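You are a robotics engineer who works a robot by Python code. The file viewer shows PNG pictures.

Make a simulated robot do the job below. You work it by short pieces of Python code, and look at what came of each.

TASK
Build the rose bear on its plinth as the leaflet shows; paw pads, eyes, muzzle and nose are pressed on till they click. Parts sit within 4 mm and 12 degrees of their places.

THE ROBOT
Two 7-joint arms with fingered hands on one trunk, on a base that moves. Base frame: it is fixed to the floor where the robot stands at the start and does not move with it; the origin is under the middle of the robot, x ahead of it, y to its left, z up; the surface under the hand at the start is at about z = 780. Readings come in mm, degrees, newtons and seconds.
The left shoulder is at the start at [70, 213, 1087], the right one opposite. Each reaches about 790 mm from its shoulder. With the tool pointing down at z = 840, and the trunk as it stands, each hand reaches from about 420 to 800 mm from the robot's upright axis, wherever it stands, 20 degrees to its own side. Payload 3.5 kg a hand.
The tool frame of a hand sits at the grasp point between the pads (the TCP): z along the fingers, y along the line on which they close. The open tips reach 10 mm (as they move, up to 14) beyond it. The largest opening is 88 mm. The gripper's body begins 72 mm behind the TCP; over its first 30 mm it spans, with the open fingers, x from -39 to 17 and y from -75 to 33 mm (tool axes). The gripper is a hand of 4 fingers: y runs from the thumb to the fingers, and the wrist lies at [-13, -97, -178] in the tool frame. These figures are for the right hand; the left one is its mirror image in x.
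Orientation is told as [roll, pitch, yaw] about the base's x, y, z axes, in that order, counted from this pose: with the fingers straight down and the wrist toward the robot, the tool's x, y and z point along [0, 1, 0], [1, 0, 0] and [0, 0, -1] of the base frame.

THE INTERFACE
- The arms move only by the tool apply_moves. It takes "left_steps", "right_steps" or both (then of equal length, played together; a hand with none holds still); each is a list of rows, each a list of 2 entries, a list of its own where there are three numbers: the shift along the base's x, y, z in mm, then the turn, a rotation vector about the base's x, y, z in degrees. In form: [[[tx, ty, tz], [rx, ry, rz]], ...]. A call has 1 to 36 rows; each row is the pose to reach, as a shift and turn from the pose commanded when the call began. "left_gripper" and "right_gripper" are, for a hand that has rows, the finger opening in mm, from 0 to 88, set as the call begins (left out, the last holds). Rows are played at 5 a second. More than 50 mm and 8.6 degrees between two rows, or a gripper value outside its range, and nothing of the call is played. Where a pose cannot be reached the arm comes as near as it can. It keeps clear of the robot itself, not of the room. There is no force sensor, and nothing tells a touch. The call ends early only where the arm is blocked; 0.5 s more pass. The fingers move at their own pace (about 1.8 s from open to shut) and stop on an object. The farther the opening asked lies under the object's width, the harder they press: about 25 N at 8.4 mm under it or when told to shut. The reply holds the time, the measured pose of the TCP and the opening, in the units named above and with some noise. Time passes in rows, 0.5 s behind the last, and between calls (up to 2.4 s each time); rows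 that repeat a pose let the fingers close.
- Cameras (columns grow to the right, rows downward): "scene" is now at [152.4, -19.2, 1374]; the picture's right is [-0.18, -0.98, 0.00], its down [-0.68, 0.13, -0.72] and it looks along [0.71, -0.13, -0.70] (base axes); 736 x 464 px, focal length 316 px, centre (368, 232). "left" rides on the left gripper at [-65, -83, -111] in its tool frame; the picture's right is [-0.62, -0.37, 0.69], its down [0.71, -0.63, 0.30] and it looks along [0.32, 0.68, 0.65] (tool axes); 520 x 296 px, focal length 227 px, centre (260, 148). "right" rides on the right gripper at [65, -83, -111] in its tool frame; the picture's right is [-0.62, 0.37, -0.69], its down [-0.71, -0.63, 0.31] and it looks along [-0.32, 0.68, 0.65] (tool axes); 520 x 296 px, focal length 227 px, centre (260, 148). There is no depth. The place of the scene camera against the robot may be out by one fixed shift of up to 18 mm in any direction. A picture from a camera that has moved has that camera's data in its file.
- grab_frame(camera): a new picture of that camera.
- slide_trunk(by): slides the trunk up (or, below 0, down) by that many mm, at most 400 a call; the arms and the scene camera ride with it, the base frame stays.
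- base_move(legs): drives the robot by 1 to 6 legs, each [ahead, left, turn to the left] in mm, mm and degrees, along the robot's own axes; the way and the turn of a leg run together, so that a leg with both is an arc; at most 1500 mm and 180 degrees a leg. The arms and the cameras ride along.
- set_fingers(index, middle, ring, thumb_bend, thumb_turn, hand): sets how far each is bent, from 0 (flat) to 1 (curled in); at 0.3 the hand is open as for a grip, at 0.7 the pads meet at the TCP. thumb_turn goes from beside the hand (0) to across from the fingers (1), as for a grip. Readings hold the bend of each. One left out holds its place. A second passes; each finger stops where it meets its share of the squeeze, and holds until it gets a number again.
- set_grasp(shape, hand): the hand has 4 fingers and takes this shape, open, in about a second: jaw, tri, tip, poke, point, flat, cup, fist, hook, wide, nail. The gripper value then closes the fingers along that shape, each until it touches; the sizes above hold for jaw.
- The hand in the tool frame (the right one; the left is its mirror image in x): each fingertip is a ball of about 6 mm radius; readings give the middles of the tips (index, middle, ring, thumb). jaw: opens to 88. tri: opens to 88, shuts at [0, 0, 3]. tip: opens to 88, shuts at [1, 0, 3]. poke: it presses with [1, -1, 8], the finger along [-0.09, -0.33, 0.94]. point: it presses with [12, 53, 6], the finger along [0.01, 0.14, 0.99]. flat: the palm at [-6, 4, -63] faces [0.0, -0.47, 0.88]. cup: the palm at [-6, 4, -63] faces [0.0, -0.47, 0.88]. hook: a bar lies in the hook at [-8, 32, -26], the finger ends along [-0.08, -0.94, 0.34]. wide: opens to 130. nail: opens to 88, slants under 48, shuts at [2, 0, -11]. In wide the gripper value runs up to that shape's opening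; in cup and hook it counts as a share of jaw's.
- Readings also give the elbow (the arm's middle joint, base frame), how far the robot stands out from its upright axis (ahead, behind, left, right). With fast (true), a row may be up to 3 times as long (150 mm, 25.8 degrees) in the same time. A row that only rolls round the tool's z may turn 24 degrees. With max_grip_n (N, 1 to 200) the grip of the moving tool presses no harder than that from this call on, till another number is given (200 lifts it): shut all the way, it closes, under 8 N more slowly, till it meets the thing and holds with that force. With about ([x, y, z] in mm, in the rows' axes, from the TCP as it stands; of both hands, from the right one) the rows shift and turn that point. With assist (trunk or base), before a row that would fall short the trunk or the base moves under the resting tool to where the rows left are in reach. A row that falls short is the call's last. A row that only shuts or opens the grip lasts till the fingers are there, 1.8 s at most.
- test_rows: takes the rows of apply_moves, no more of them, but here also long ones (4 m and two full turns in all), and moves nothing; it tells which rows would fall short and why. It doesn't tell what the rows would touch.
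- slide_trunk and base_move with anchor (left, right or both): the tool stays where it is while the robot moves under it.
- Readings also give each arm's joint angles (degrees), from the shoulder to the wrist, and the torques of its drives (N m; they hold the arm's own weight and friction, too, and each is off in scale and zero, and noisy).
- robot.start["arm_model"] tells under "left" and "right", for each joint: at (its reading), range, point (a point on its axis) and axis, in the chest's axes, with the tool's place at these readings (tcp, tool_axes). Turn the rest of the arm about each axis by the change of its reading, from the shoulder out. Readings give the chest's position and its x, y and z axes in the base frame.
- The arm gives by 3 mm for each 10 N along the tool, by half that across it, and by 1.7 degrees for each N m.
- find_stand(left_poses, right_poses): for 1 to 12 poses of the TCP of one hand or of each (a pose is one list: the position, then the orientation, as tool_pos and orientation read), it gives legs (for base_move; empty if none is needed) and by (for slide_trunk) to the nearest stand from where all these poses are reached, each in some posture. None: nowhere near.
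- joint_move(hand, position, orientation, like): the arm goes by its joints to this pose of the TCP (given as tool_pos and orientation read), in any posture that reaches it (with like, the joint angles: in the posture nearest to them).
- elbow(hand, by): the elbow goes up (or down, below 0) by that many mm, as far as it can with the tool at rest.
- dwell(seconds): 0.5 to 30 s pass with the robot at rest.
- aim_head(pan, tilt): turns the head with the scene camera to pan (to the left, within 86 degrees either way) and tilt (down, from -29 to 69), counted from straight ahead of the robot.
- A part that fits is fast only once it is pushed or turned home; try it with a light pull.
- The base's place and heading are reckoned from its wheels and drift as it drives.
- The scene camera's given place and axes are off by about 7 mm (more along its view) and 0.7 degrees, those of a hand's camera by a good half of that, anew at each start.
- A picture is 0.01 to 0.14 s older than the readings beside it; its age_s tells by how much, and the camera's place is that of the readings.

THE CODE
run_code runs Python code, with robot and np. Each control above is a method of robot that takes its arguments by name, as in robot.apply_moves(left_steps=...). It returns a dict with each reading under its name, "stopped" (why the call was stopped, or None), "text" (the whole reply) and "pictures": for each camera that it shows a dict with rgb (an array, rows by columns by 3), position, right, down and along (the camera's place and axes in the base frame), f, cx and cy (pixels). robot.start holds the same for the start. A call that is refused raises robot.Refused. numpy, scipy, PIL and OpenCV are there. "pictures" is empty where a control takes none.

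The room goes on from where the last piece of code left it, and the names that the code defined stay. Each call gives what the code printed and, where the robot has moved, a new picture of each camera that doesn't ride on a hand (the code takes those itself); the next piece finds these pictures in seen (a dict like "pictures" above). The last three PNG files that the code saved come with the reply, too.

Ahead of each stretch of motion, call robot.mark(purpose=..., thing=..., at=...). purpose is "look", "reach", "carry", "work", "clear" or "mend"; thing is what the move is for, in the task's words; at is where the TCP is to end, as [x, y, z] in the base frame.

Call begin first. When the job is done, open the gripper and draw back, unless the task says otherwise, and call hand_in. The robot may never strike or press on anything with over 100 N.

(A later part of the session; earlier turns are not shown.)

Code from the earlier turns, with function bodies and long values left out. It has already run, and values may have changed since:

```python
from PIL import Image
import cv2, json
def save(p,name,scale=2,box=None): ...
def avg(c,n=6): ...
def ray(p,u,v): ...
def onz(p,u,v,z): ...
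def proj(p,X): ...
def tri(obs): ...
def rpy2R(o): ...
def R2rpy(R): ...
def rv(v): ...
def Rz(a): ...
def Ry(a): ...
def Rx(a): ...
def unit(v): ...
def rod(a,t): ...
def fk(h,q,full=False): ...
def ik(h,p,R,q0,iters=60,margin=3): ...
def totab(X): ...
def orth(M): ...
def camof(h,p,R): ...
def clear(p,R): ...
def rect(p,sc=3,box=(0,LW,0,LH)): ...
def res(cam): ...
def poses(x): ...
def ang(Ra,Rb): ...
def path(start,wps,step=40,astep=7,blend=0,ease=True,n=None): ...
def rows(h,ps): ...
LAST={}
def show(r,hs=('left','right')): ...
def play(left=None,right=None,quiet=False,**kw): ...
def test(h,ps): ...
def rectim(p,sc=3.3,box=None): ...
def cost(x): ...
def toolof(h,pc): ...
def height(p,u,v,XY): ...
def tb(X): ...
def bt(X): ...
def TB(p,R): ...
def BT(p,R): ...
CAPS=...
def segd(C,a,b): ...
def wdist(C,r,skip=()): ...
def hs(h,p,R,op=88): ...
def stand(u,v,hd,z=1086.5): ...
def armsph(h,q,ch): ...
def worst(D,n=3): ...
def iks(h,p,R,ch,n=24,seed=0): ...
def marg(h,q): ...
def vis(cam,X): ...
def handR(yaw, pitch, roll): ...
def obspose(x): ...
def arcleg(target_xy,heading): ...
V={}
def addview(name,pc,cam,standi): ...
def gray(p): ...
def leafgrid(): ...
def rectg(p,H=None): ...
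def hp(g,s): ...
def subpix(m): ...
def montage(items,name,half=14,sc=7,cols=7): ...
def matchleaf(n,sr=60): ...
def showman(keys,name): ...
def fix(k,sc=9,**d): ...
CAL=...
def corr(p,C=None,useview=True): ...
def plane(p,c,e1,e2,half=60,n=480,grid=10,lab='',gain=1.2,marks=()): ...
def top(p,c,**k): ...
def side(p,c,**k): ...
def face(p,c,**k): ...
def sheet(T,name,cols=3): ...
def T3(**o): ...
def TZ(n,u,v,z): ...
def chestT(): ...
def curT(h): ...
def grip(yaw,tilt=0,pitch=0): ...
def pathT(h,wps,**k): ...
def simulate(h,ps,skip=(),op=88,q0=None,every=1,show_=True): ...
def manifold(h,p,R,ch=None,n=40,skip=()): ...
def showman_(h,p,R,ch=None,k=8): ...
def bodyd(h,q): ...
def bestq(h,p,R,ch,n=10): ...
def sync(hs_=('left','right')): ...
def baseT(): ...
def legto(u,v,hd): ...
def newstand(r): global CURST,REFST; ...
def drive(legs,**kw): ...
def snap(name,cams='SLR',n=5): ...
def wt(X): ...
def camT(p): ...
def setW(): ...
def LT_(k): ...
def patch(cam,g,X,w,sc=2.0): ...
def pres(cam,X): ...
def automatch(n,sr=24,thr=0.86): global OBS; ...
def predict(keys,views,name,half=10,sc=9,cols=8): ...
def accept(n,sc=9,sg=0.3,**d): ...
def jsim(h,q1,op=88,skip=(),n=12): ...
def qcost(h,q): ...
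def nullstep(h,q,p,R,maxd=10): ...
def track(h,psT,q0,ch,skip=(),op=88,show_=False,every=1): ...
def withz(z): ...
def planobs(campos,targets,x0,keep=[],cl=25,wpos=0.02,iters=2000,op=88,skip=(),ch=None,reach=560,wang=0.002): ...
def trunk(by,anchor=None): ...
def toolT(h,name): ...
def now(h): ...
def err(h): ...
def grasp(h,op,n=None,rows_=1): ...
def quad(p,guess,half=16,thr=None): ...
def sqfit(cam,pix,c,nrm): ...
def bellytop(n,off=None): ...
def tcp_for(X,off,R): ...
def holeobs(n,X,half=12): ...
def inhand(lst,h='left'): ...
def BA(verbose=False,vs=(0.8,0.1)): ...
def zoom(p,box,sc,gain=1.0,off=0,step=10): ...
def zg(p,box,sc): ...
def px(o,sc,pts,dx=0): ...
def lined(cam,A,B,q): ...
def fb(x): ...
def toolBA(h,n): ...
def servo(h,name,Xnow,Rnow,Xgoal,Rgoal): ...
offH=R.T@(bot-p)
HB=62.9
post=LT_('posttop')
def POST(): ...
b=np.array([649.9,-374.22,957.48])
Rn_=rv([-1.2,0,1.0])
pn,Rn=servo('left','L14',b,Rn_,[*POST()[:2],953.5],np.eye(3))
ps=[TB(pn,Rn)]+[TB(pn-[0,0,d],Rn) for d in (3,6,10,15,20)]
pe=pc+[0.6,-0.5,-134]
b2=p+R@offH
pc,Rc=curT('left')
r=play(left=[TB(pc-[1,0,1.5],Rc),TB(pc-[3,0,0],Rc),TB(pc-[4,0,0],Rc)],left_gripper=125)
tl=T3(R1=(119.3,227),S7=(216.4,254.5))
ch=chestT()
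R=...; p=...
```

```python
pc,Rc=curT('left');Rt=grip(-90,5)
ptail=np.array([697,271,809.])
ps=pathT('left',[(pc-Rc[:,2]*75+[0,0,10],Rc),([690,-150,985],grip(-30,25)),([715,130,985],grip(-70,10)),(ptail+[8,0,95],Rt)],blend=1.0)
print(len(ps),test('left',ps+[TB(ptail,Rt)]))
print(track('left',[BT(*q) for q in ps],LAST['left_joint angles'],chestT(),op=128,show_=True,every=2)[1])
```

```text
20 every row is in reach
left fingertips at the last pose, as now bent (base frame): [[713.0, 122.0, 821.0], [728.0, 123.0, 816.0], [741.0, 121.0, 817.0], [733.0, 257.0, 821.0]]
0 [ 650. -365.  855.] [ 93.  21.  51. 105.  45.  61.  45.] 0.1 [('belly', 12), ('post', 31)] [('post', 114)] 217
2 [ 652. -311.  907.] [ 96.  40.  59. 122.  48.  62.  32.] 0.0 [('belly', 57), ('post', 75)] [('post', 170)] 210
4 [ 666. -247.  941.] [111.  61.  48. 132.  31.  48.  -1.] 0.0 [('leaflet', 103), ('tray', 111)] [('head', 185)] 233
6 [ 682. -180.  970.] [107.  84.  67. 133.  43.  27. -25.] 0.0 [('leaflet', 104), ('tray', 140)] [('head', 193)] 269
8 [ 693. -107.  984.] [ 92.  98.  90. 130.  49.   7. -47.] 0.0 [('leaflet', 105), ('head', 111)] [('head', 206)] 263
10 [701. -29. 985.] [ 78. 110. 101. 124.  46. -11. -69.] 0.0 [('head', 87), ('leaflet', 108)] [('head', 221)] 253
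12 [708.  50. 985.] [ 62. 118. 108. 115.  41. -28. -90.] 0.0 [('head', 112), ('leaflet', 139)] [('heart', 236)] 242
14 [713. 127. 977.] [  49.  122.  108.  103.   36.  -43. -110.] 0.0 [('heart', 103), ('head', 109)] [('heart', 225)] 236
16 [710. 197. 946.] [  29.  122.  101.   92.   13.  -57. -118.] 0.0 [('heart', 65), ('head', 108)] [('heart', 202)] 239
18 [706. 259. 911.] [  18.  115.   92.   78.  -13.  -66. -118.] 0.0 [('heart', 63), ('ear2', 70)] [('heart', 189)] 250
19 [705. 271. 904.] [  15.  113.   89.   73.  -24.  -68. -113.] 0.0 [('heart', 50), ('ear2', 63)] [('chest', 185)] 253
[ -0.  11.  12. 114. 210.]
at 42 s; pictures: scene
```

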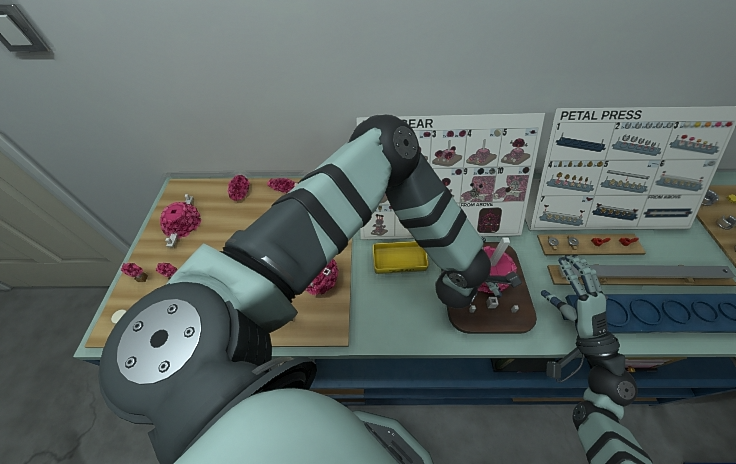

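```python
robot.mark(purpose="reach",thing="tail",at=tb(ptail).round().tolist())
r=play(left=ps);err('left')
r=robot.set_grasp(shape='tri',hand='left');LAST.update(r);print(r['left_opening'],r['left_fingertips'],r['left_bend'])
snap('17');automatch('S17');automatch('R17');BA()
save(V['L17'],'a.png',2.5)
po_=POST()
sheet([side(V['R17'],[po_[0],po_[1],840],half=70,gain=1.6),top(V['S17'],[po_[0],po_[1],863],half=60),top(V['L17'],[697,271,807],half=40,grid=5)],'b.png')
```

```text
left pos [733.8 187.1 905.8] rpy [-5.2, -0.2, -96.6] err [1.47 1.4  1.8 ] [-0.18  0.22  0.2 ] open 125.1 
  q [169.3, 76.4, -90.4, 56.1, -77.4, -59.1, -73.7] elb [595.8, 184.5, 1230.3] tq [0.43, -17.38, -0.07, -3.26, -0.57, 0.13, 0.04]
  t 47.2 chest [166.7, -90.7, 1191.1] base [163.4, -88.5, -48.7]
left at [703.8  272.98 905.28] err [-1.2   1.98  1.28] [-0.29  0.31  0.07]
80.7 [[-7.2, 50.4, 2.2], [7.8, 49.7, 3.1], [22.0, -5.1, -41.3], [0.3, -50.9, 0.7]] [0.31, 0.3, 0.91, 0.27, 1.0]
S17 215 215 shift px [ 0.07 -0.2 ]
R17 141 141 shift px [ 0.65 -0.62]
at 54 s; pictures: scene, a.png, b.png
```

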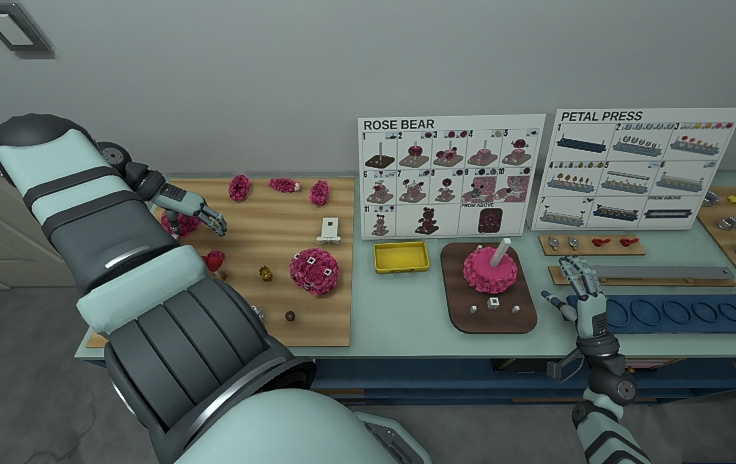

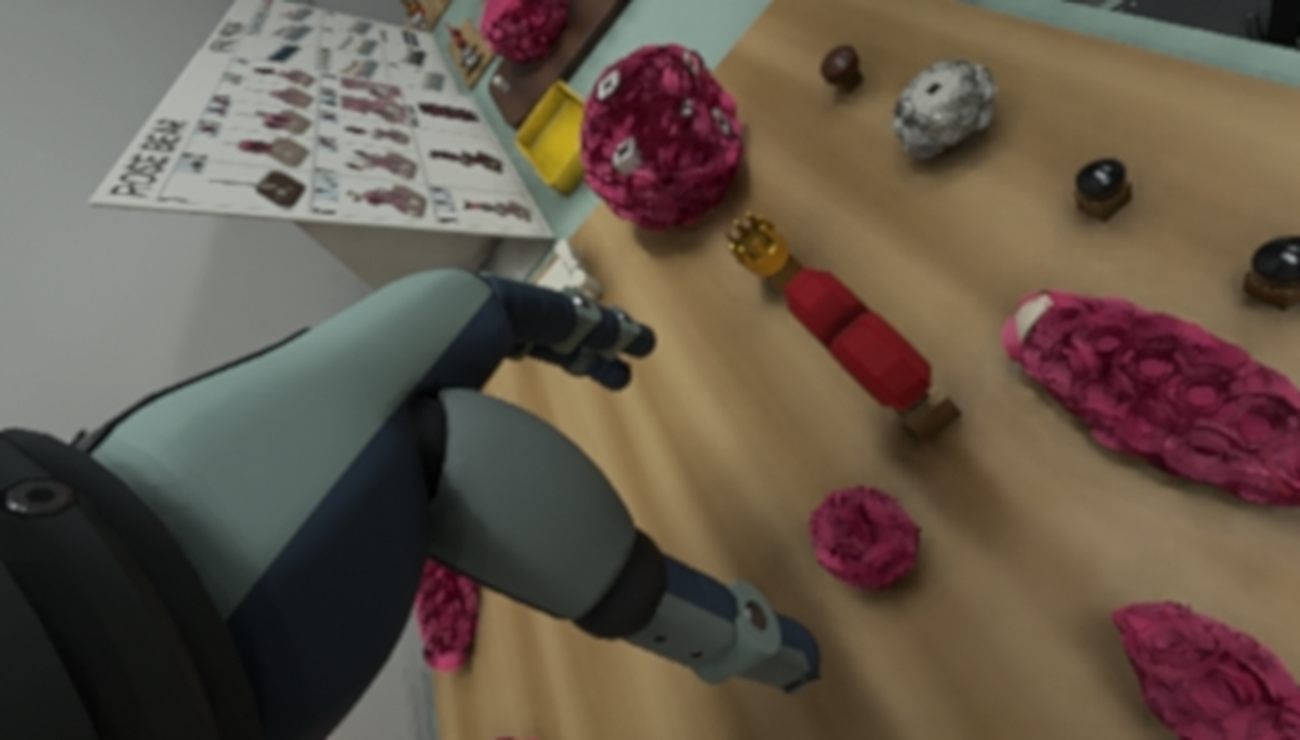

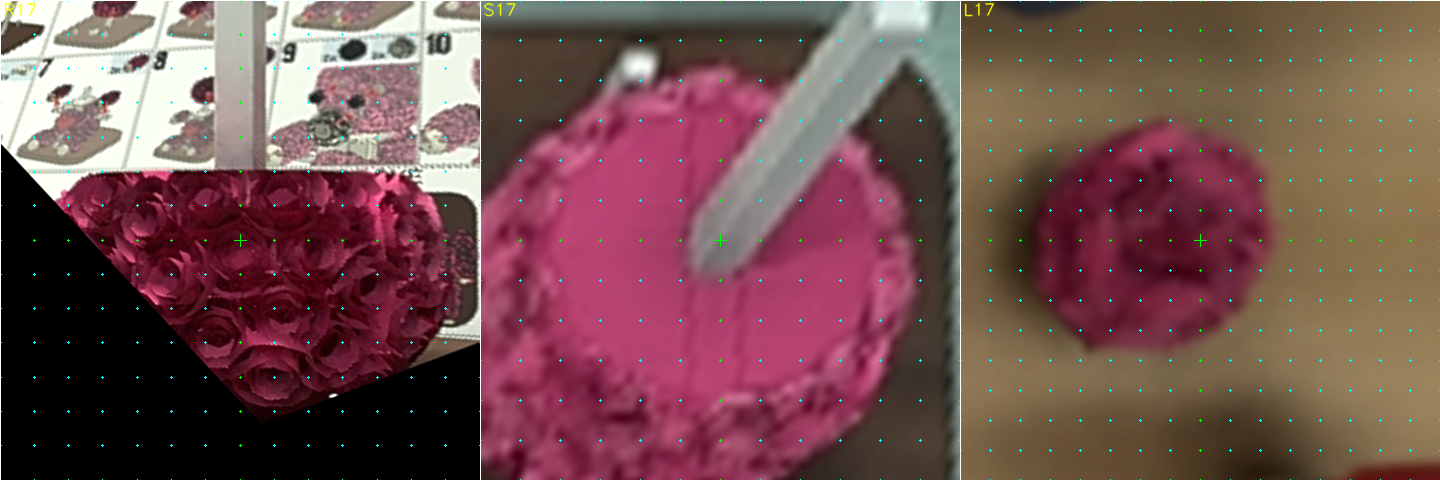

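```python
predict(['headtop','nose','muzhole','eye1','eye2'],['L17'],'a.png',half=14,sc=7,cols=5)
tl,e_=T3(R1=(119.2,227.3),L17=(345.8,215.0));print(tl,e_)
sheet([face(V[n],tl,half=30,grid=5,gain=1.4) for n in('R1','L17','S7')],'b.png')
# plinth / board heights from their edges in two views
sheet([plane(V[n],[520,-373.6,797],[0,-1,0],[0,0,1],half=30,grid=5,gain=1.8) for n in('S0','S7','S4')]+[plane(V[n],[725.8,-373.3,805],[0,-1,0],[0,0,1],half=20,grid=5,gain=1.3) for n in('R7','R6','R2')],'c.png')
for k in('pegT','pegL','pegR','sock','boardFR'):print(k,LT_(k))
```

```text
[698.29 278.34 803.52] [[-0.5, -0.2], [-1.2, 0.1]]
pegT [ 725.91 -373.14  814.15]
pegL [ 565.78 -327.61  818.74]
pegR [ 566.08 -419.18  819.01]
sock [ 579.94 -373.45  818.9 ]
boardFR [492.53 -59.89 787.68]
at 54 s; pictures: a.png, b.png, c.png
```

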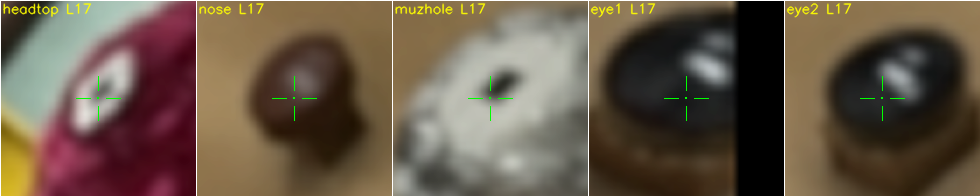

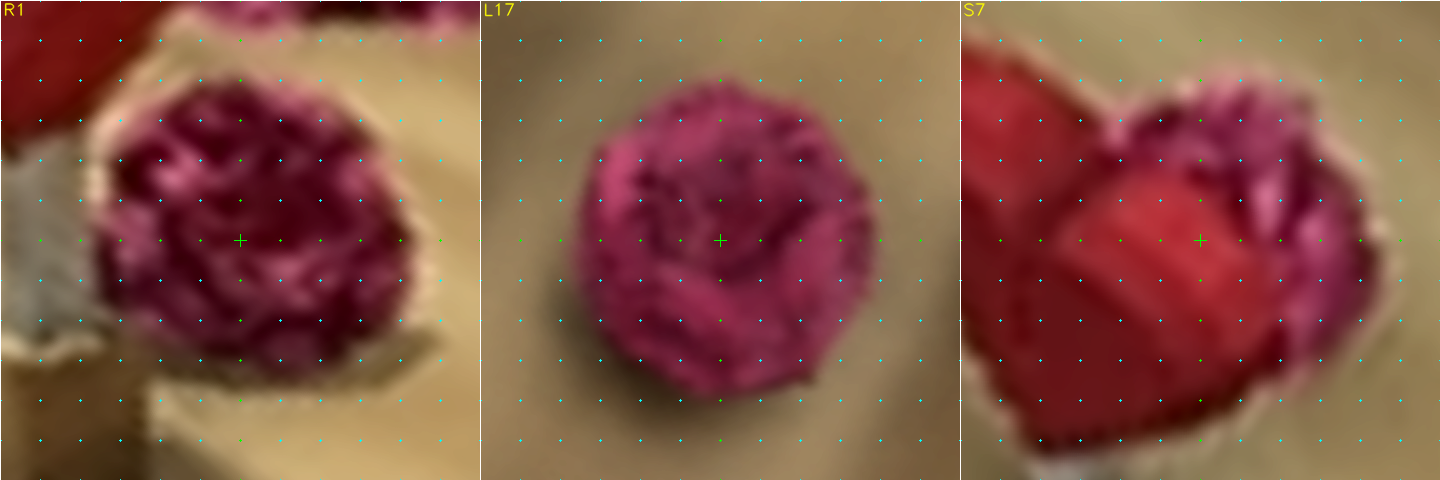

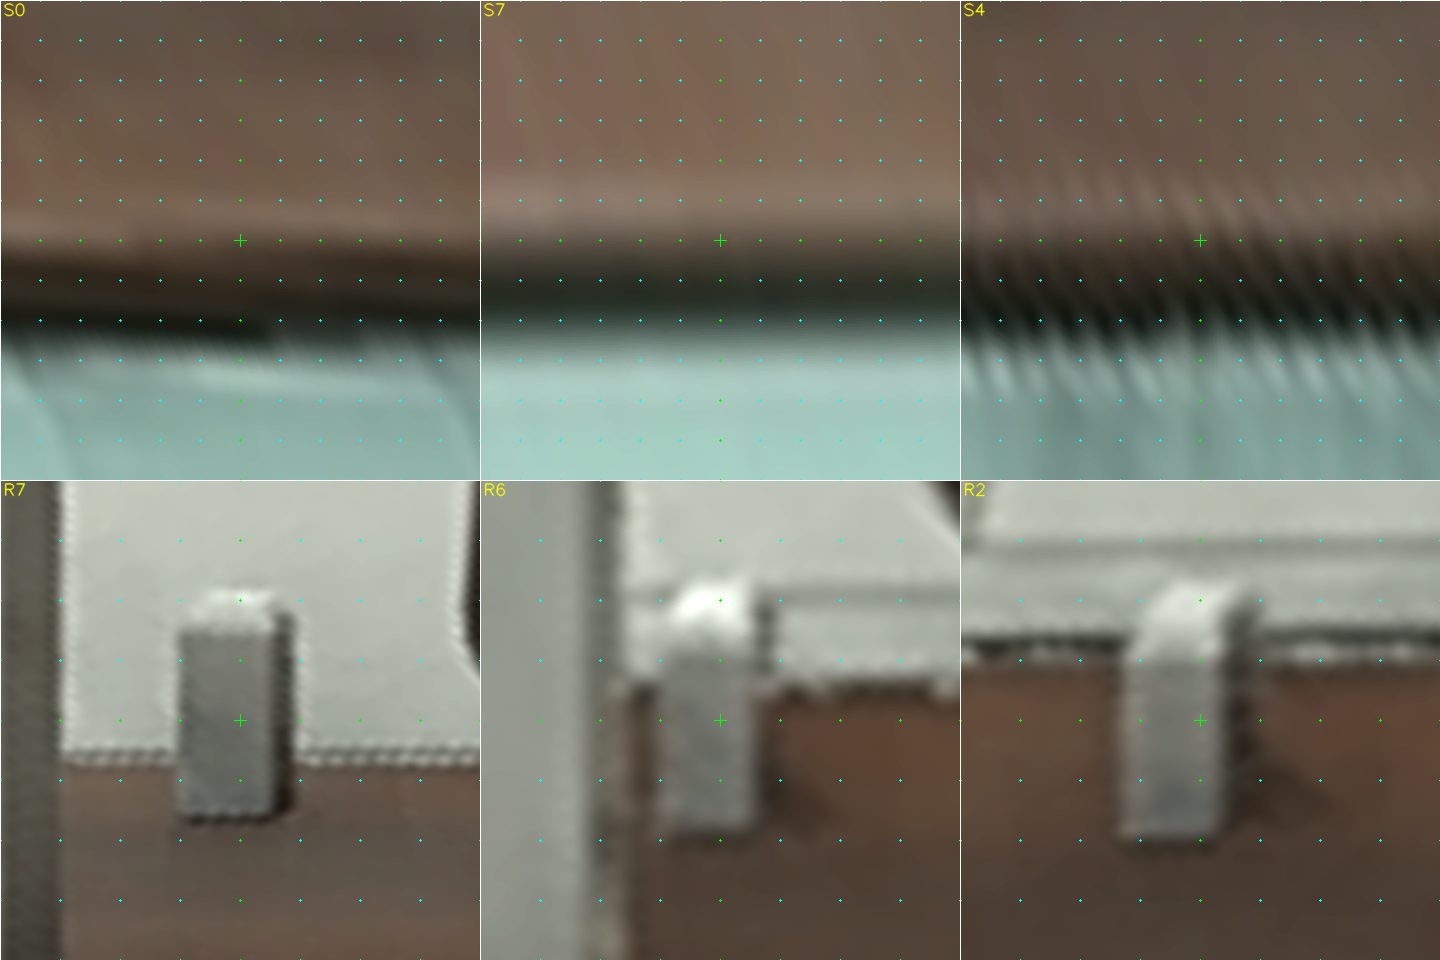

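```python
accept('L17',sc=7,sg=0.4,headtop=(5,-7),nose=(7,-11),muzhole=(11,-16));accept('L17',sc=7,sg=0.7,eye2=(13,-13))
automatch('L17');BA();print(CAL['view']['L17'],CAL['left'])
tl,e_=T3(R1=(119.4,227.0),L17=(345.8,215.0));print(tl,e_)
for k in('nose','muzhole','eye2','boardFR','pegT'):print(k,LT_(k))
p,R=toolBA('left','L17');e=p-curT('left')[0];print(e)
ptail=np.array([tl[0],tl[1],803.5])-Rt@[0,0,3]
pv=np.array([600,-290,955.]);Rv=grip(-90,5);pg=LT_('pegT')
P_=[TB(ptail-e,Rt)]+[TB(*q) for q in path((ptail,Rt),[(ptail+[8,0,110],Rt),(np.array([690,60,990.]),Rt),(pv,Rv),(np.array([715,-335,930.]),Rv),(pg+[0,0,60],Rv),(pg+[0,0,3],Rv)],blend=1,step=45)]
print(len(P_),test('left',P_));print(worst(wdist(*hs('left',ptail,Rt,56),('tail',))))
```

```text
L17 172 61 shift px [ 0.09 -0.67]
[ 0.55  0.08  1.48  0.19 -0.22 -0.02] [-3.81 -0.32 -2.66 -0.51 -0.19  0.14]
[699.59 279.84 803.49] [[0.0, 0.0], [0.1, -0.0]]
nose [550.67  70.88 805.04]
muzhole [549.92 150.67 819.36]
eye2 [549.33 230.9  805.4 ]
boardFR [492.03 -59.36 787.49]
pegT [ 725.64 -372.75  813.92]
[-0.3   2.54  2.63]
24 every row is in reach
left fingertips at the last pose, as now bent (base frame): [[664.0, -503.0, 817.0], [679.0, -505.0, 815.0], [702.0, -451.0, 863.0], [683.0, -405.0, 817.0]]
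[('table', 6), ('heart', 13), ('ear2', 35)]
at 56 s; pictures: scene
```

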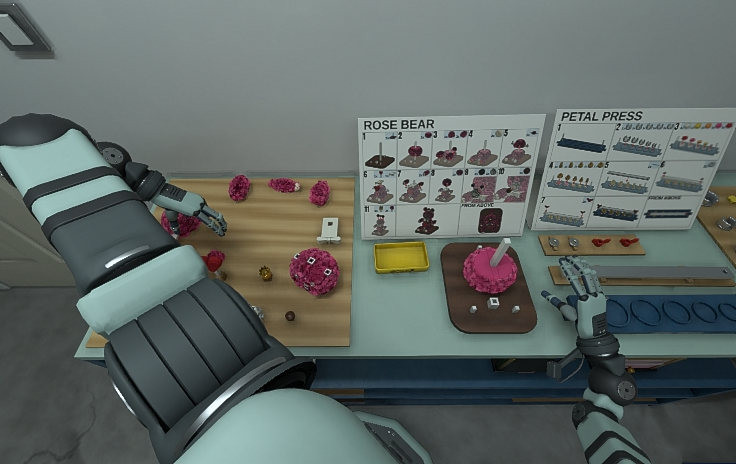

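```python
robot.mark(purpose="reach",thing="tail",at=tb(ptail).round().tolist())
r=play(left=pathT('left',[(ptail+[3,0,45]-e,Rt),(ptail-e-[0,0,0.5],Rt)],step=22,blend=0.8),left_gripper=54);print(r['left_fingertips']);err('left')
snap('18','L');p,R=toolT('left','L18');print('tail in tool',R.T@(tl-p))
sheet([face(V['L18'],tl,half=45,grid=5,n=700)],'a.png',1);save(V['L18'],'b.png',2.5)
```

```text
left pos [728.2 194.7 804.6] rpy [-5.2, -0.3, -96.7] err [0.   2.22 1.24] [-0.27  0.23  0.11] open 52.9 
  q [159.1, 92.4, -74.1, 44.5, -63.4, -62.2, -85.2] elb [587.6, 196.3, 1153.1] tq [0.65, -16.17, 0.07, -3.56, -0.73, -0.1, 0.13]
  t 58.1 chest [166.6, -90.4, 1191.0] base [163.4, -88.5, -48.7]
[[-6.8, 32.7, 2.7], [7.4, 33.7, 2.7], [21.3, -5.5, -48.2], [-0.7, -33.1, 2.6]]
left at [698.74 280.33 804.21] err [-1.42  3.03  0.85] [-0.35  0.38  0.16]
tail in tool [0.92 0.49 0.64]
at 58 s; pictures: scene, a.png, b.png
```

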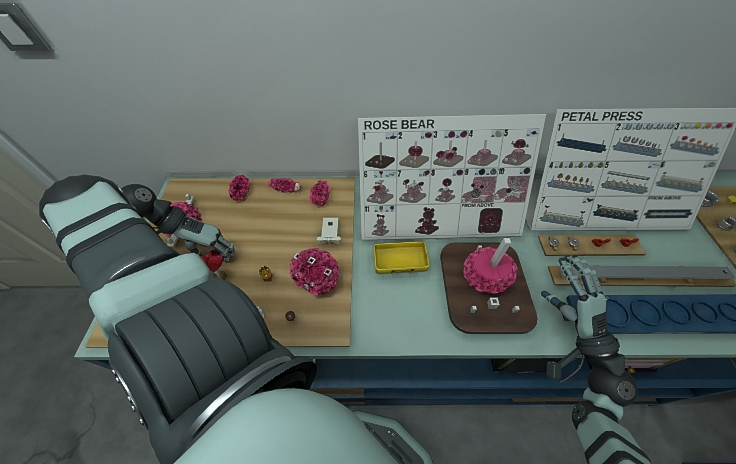

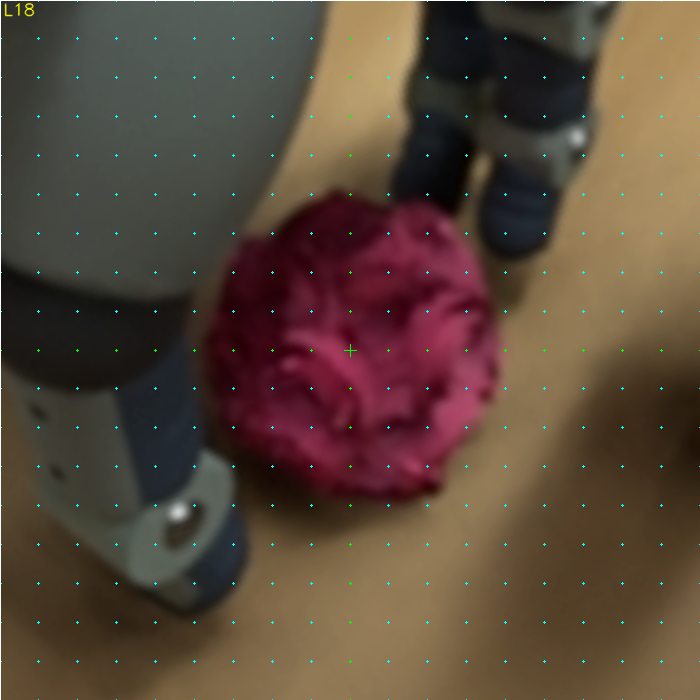

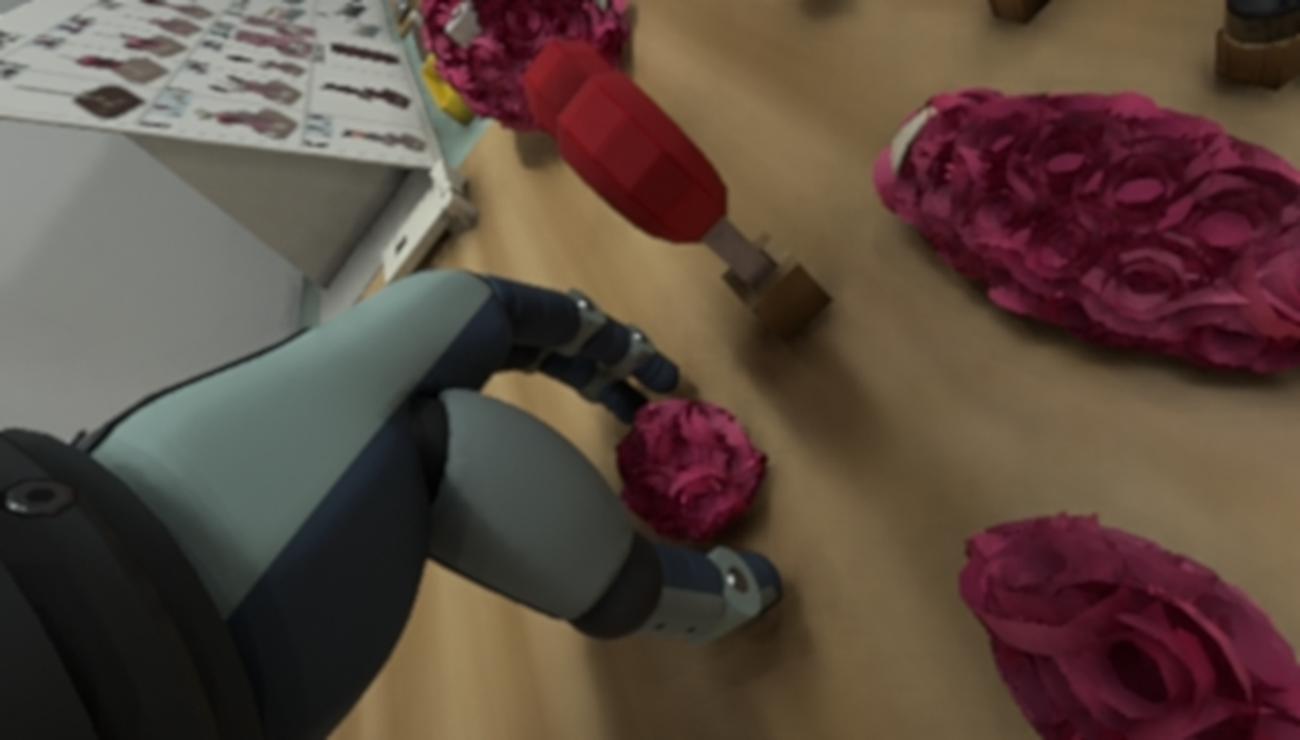

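```python
r=grasp('left',10,15,2);snap('19','L')
p,R=toolT('left','L19');offT=R.T@(tl-p);print(offT)
del CAPS['tail']
robot.mark(purpose="carry",thing="tail",at=tb(pg+[0,0,3]).round().tolist())
pc,_=curT('left')
ps=pathT('left',[(pc+[8,0,115],Rt),([690,60,990],Rt),(pv,Rv)],blend=1.2,step=42)
print(len(ps),track('left',[BT(*q) for q in ps],LAST['left_joint angles'],chestT(),op=36)[1])
r=play(left=ps);print(r['left_fingertips']);err('left')
snap('20','LR',8);automatch('L20');automatch('R20');BA()
p,R=toolBA('left','L20');c=p+R@offT
sheet([face(V['L19'],tl,half=35,grid=5),face(V['L20'],c,half=35,grid=5),top(V['R20'],c-[0,0,16],half=25,grid=5,gain=2.5)],'a.png');save(V['R20'],'b.png',2.5)
```

```text
open 31.4 tips [[-6.7, 19.3, 2.5], [7.5, 22.1, 3.0], [20.5, -5.6, -49.1], [-0.5, -22.3, 2.3]] bend [0.57, 0.56, 0.97, 0.56, 1.0] t 59.4
[0.88 0.47 1.07]
19 [ -0.   9.  14. 111. 171.]
left pos [ 561.4 -356.1  956.2] rpy [-5.2, -0.3, -96.6] err [-0.08  2.84  1.2 ] [-0.27  0.23  0.21] open 29.3 
  q [134.5, -10.3, -19.4, 116.7, -51.7, 4.5, -41.3] elb [488.1, -201.8, 1377.9] tq [12.41, 1.48, -1.98, -2.03, -0.76, 0.21, 0.04]
  t 64.2 chest [166.2, -93.9, 1192.4] base [163.4, -88.5, -48.7]
[[-7.5, 18.7, 2.8], [8.6, 20.8, 3.4], [20.8, -3.2, -55.1], [-0.5, -22.3, 2.3]]
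left at [ 600.48 -287.02  956.99] err [0.48 2.98 1.99] [-0.21  0.19  0.12]
L20 11 10 shift px [-1.08  1.28]
R20 141 141 shift px [-0.15  0.12]
at 64 s; pictures: scene, a.png, b.png
```

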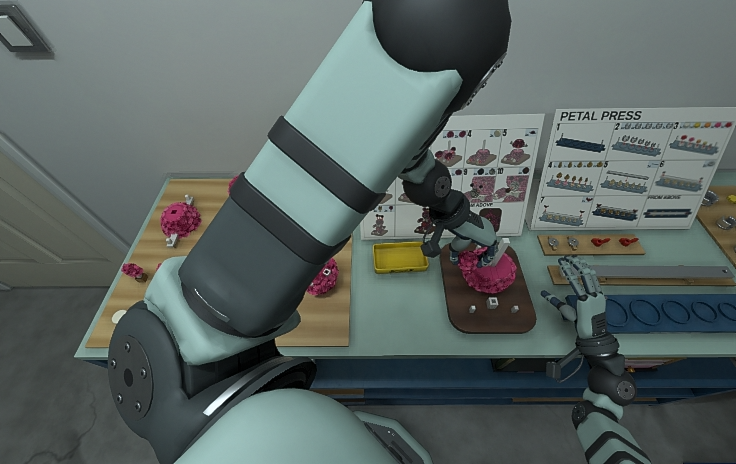

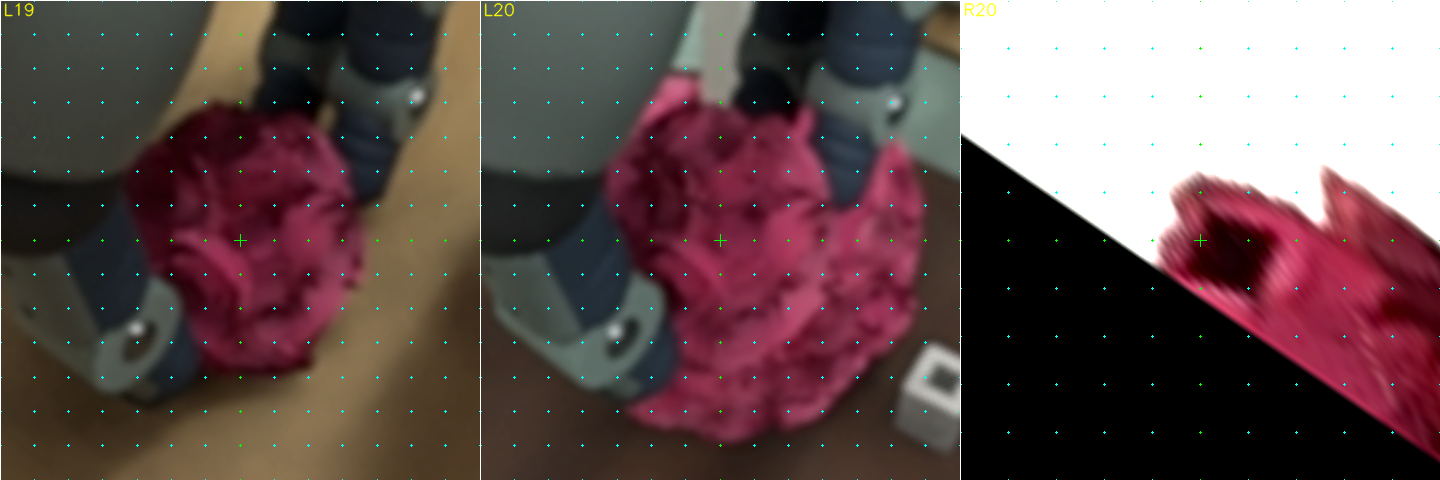

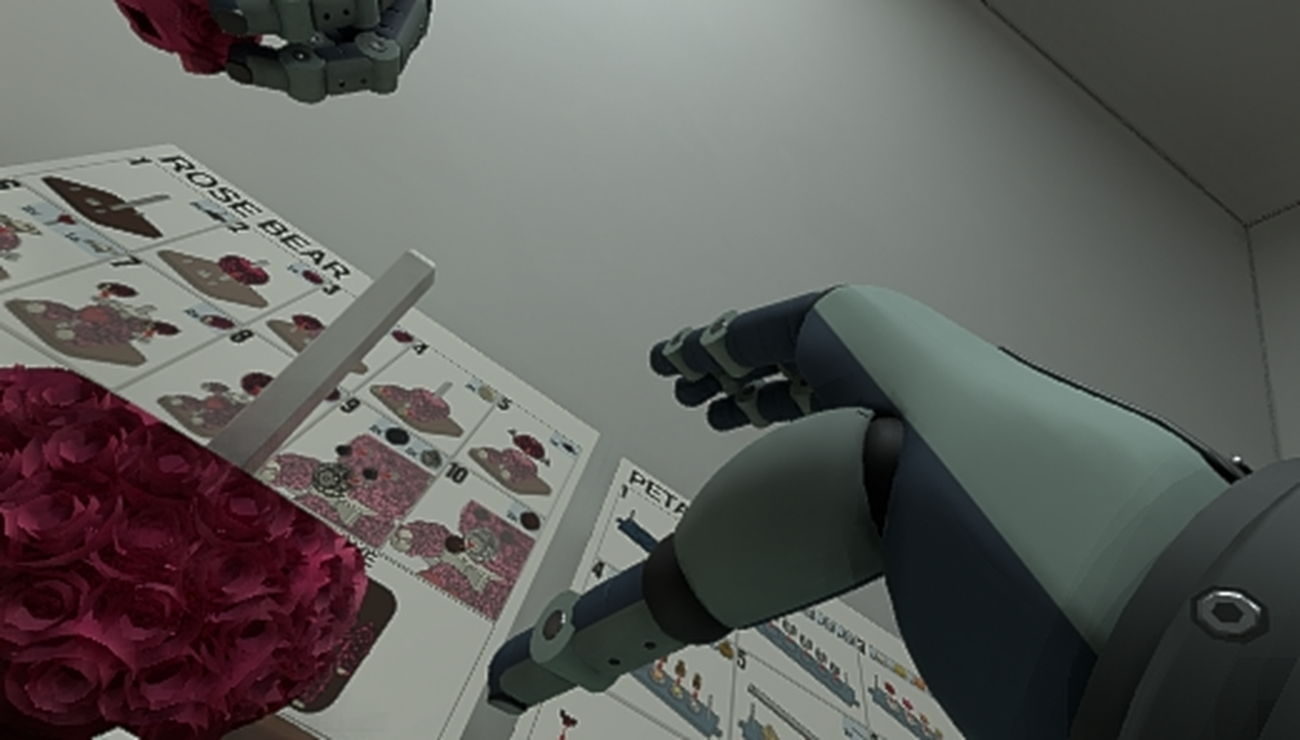

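```python
cam=camT(V['R20']);g=c+[-1.5,-3.3,-16];uv=proj(cam,g);print(uv)
Image.fromarray(np.hstack([zoom(V['R20'],(40,0,80,36),18,2.6),top(V['R20'],g,half=12,grid=2,gain=2.5,n=648)])).save('a.png')
def quad(p,guess,half=16,thr=None,hi=None):
    g=p['rgb'][...,0].astype(np.float32);s=6;u,v=guess;M=np.array([[1/s,0,u-half-0.5+0.5/s],[0,1/s,v-half-0.5+0.5/s]]);n=2*half*s
    t=cv2.warpAffine(g,M,(n,n),flags=cv2.INTER_CUBIC|cv2.WARP_INVERSE_MAP,borderMode=cv2.BORDER_REPLICATE)
    k=s;lo=np.percentile(t[n//2-k:n//2+k,n//2-k:n//2+k],30)
    m0=(t<lo+18).astype(np.uint8);_,lab=cv2.connectedComponents(m0);m0=(lab==lab[n//2,n//2]).astype(np.uint8)
    ring=(cv2.dilate(m0,np.ones((4*s+1,)*2))>0)&(cv2.dilate(m0,np.ones((2*s+1,)*2))==0)
    m=(t<(thr or (lo+(hi or np.percentile(t[ring],40)))/2)).astype(np.uint8)
    _,lab=cv2.connectedComponents(m);m=lab==lab[n//2,n//2];yy,xx=np.nonzero(m)
    return np.c_[u-half+(xx+0.5)/s,v-half+(yy+0.5)/s]
print(holeobs('R20',g,10))
```

```text
[57.24  9.02]
(array([ 598.83, -291.27,  939.31]), np.float64(7.106920482081055), np.float64(-20.839234317933467))
at 64 s; pictures: a.png
```

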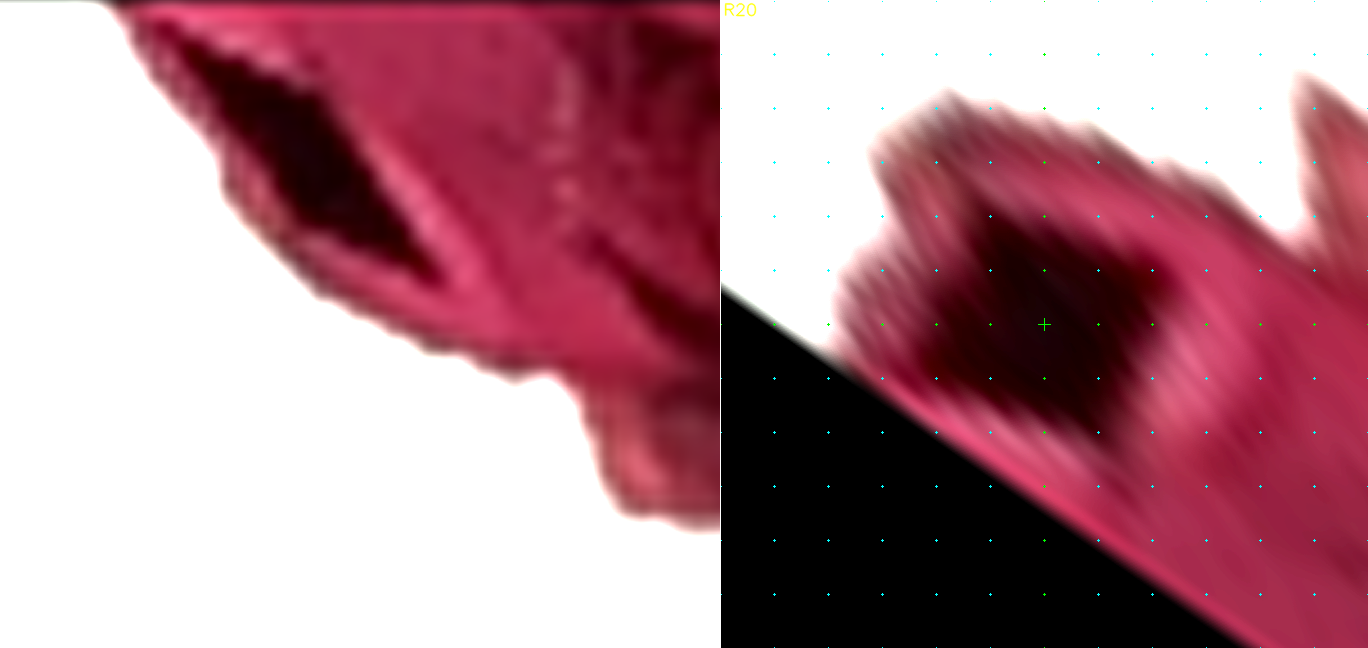

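```python
m20=holeobs('R20',g,10)[0]
Rv2=grip(-69,5);pg=LT_('pegT')
ps=pathT('left',[([670,-295,962],grip(-76,5)),([712,-330,960],Rv2)],blend=1,step=35)
print(track('left',[BT(*q) for q in ps+pathT('left',[([712,-330,960],Rv2),([732,-373,880],Rv2),(pg+[0,0,3],Rv2)])[4:]],LAST['left_joint angles'],chestT(),op=36,show_=True)[1])
r=play(left=ps);print(r['left_fingertips']);err('left')
snap('21','LR',8);automatch('L21');automatch('R21');BA()
p0,R0_=toolBA('left','L20');offH=R0_.T@(m20-p0)
p,R=toolBA('left','L21');g2=p+R@offH
sheet([face(V['L21'],p+R@offT,half=35,grid=5),top(V['R21'],g2,half=20,grid=5,gain=2.5),face(V['R21'],g2+[0,0,12],half=30,grid=5,gain=2.5)],'a.png');save(V['L21'],'b.png',2.5)
```

```text
0 [ 614. -292.  956.] [136.  -2. -12. 115. -40.   2. -41.] 0.0 [('post', 35), ('belly', 76)] [('post', 202)] 130
1 [ 640. -295.  959.] [136.   7.  -5. 112. -28.  -0. -41.] 0.0 [('post', 34), ('belly', 75)] [('post', 202)] 153
2 [ 665. -302.  960.] [135.  15.   3. 108. -16.  -2. -41.] 0.0 [('post', 35), ('belly', 76)] [('post', 200)] 177
3 [ 687. -313.  960.] [132.  22.  12. 104.  -5.  -4. -41.] 0.0 [('post', 39), ('belly', 78)] [('post', 195)] 201
4 [ 705. -325.  960.] [128.  27.  22.  99.   6.  -5. -44.] 0.0 [('post', 48), ('belly', 81)] [('post', 190)] 217
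5 [ 712. -330.  960.] [123.  33.  33.  97.  17.  -4. -49.] 0.0 [('post', 54), ('belly', 84)] [('post', 187)] 227
6 [ 721. -350.  923.] [115.  29.  34.  89.  13.  -4. -50.] 0.0 [('belly', 56), ('post', 59)] [('post', 149)] 225
7 [ 729. -367.  892.] [109.  26.  35.  82.  11.  -5. -50.] 0.0 [('belly', 36), ('post', 60)] [('post', 120)] 223
8 [ 730. -373.  858.] [103.  24.  35.  77.   9.  -4. -51.] 0.0 [('belly', 19), ('post', 39)] [('post', 95)] 222
9 [ 727. -373.  829.] [ 99.  23.  35.  74.   7.  -3. -51.] 0.0 [('belly', 12), ('plinth', 18)] [('post', 79)] 221
10 [ 726. -373.  817.] [ 97.  22.  34.  73.   6.  -2. -52.] 0.0 [('plinth', 5), ('belly', 12)] [('post', 74)] 220
[ -0.  21.   5.  74. 130.]
left pos [ 670.5 -410.2  960.1] rpy [-5.2, -0.4, -75.7] err [2.49 1.69 0.1 ] [-0.44  0.1   0.11] open 29.3 
  q [128.3, -6.0, -19.3, 95.7, -39.5, 1.4, -15.5] elb [515.9, -203.5, 1352.8] tq [14.5, 0.09, -1.99, -3.31, -0.41, 0.43, 0.05]
  t 65.9 chest [166.6, -94.0, 1192.5] base [163.4, -88.5, -48.7]
[[-7.5, 18.7, 2.8], [8.6, 20.8, 3.4], [20.8, -3.2, -55.1], [-0.5, -22.3, 2.3]]
left at [ 711.82 -328.18  960.43] err [-0.18  1.82  0.43] [-0.39  0.09 -0.03]
L21 12 7 shift px [ 0.94 -0.49]
R21 135 135 shift px [-0.06  0.08]
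at 66 s; pictures: scene, a.png, b.png
```

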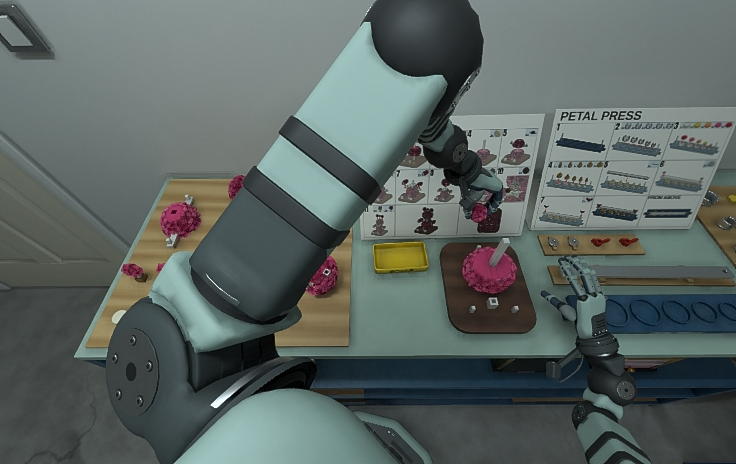

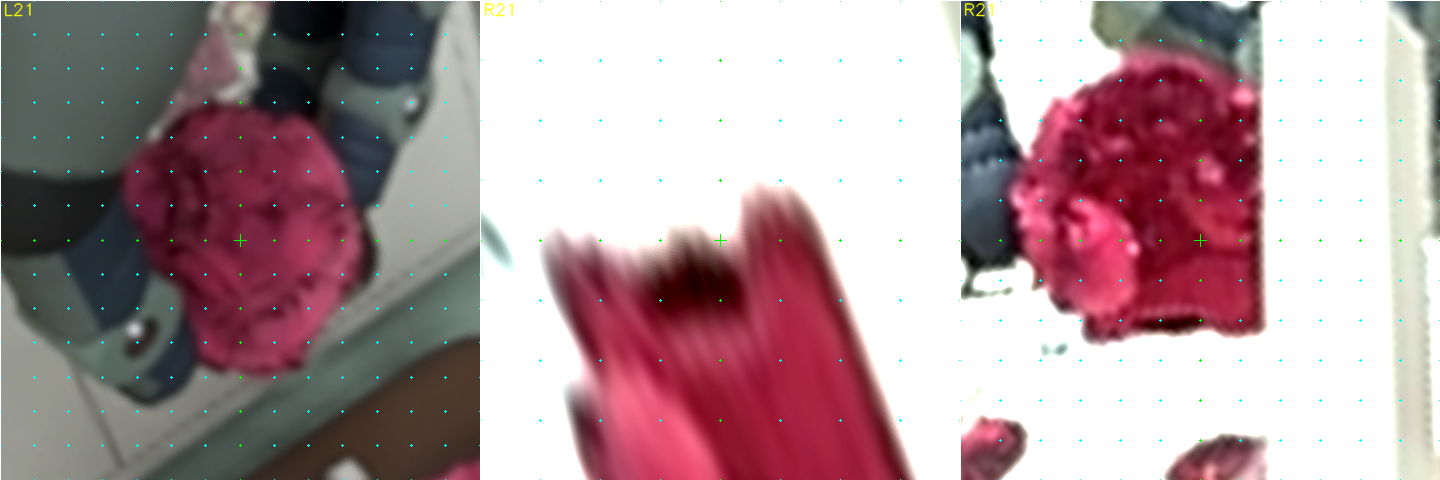

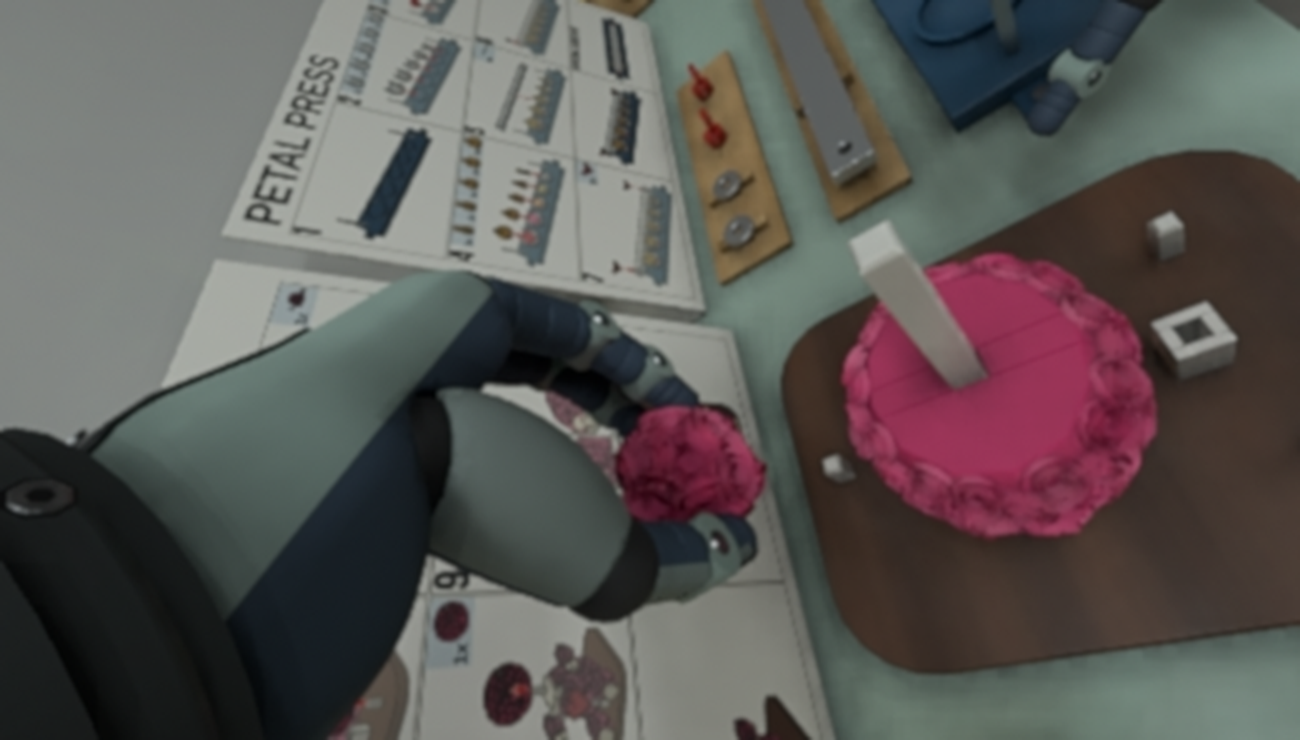

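```python
predict(['pegT','sock','pegR','pegL','posttop','barhole','screw'],['L20','L21'],'a.png',half=14,sc=7,cols=7)
```

```text
at 66 s; pictures: a.png
```

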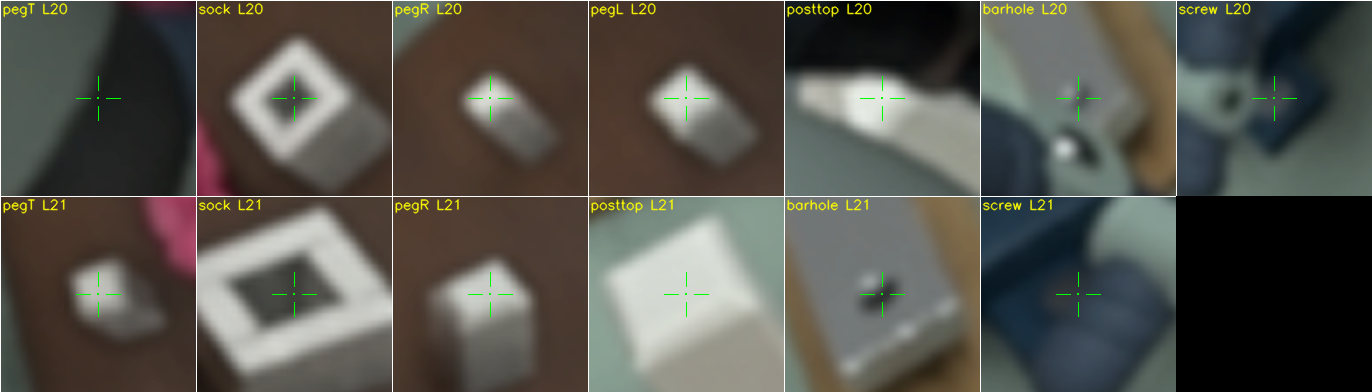

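```python
accept('L20',sc=7,sock=(-2,0),pegR=(0,0),pegL=(-2,-1));accept('L21',sc=7,pegT=(-2,-7),sock=(-4,-4),pegR=(-2,-6),barhole=(-5,-1))
cam21=camT(V['R21']);C_=g2+[0,0,12];d=C_-cam21['position'];e1=unit(np.cross(d,[0,0,1]));e2=unit(np.cross(e1,d));uv21=proj(cam21,C_-4.5*e1-10.5*e2);uv20=proj(camT(V['R20']),m20) if False else None
uv20=quad(V['R20'],(57.24,9.02),10).mean(0)
BA();print([(n,CAL['view'][n]) for n in('L20','L21')])
def inhand(lst,h='left',prior=None):
    """lst: (view, view giving the hand's pose, pixel) -> point in the tool frame"""
    A=np.zeros((3,3));b=np.zeros(3);L=[]
    for n,ln_,uv in lst:
        p,R=toolBA(h,ln_);o,d=ray(camT(V[n]),*uv);o=R.T@(o-p);d=R.T@d;M=np.eye(3)-np.outer(d,d);A+=M;b+=M@o;L.append((o,M))
    if prior is not None: A+=prior[1];b+=prior[1]@prior[0]
    x=np.linalg.solve(A,b);return x,[round(float(np.linalg.norm(M@(x-o))),2) for o,M in L]
x,e_=inhand([('R20','L20',uv20),('R21','L21',uv21)]);p,R=toolBA('left','L21');print(x,e_,R@x)
c3,e3=inhand([('L21','L21',(276.4,187.5)),('R21','L21',proj(cam21,C_-4.7*e1+3.3*e2))]);print('visual centre',c3,e3,R@c3)
```

```text
[('L20', array([-0.84, -0.28, -0.47,  0.02,  0.07, -0.07])), ('L21', array([ 0.81,  0.22, -0.19, -0.  , -0.09, -0.02]))]
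[ 5.04 -0.83 14.02] [0.08, 0.08] [  3.25   2.03 -14.42]
visual centre [-0.09 -0.37  0.71] [0.54, 0.54] [-0.27  0.29 -0.7 ]
at 66 s; pictures: none, as the robot has not moved
```

```python
pg=LT_('pegT')+[0,0.3,0];Xh=p+[2.8,1.8,-14.3];offH=R.T@(Xh-p);Rn_=rv(-2*np.array([-np.sin(0.7),np.cos(0.7),0]))
pn,Rn=servo('left','L21',Xh,Rn_,[pg[0],pg[1],815+16],np.eye(3))
r=play(left=pathT('left',[(pn+[2,4,60],Rn),(pn,Rn)],blend=0.8,step=30));print(r['left_fingertips']);err('left')
snap('22','L',8);automatch('L22');BA()
predict(['pegT','sock','pegR','pegL','posttop','barhole','screw'],['L22'],'a.png',half=14,sc=7,cols=7);save(V['L22'],'b.png',2.5)
p,R=toolBA('left','L22');print(p+R@offH,pg,CAL['view'].get('L22'))
```

```text
left pos [ 673.4 -457.2  846. ] rpy [-6.9, -0.9, -75.8] err [0.41 1.9  0.95] [-0.24 -0.05 -0.  ] open 29.3 
  q [106.5, -4.0, -14.0, 74.9, -33.6, 4.3, -12.1] elb [552.0, -228.8, 1246.7] tq [15.18, 0.89, -1.23, -3.31, -0.33, 0.47, 0.04]
  t 67.5 chest [166.7, -94.3, 1192.5] base [163.4, -88.5, -48.7]
[[-7.5, 18.7, 2.8], [8.6, 20.8, 3.4], [20.8, -3.2, -55.1], [-0.5, -22.3, 2.3]]
left at [ 722.13 -374.88  846.99] err [-0.46  1.35  1.94] [-0.22 -0.07 -0.19]
L22 9 9 shift px [-0.15 -0.87]
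[ 724.53 -372.74  832.33] [ 725.76 -372.63  813.94] [ 0.01  0.53 -0.24  0.01  0.01  0.04]
at 68 s; pictures: scene, a.png, b.png
```

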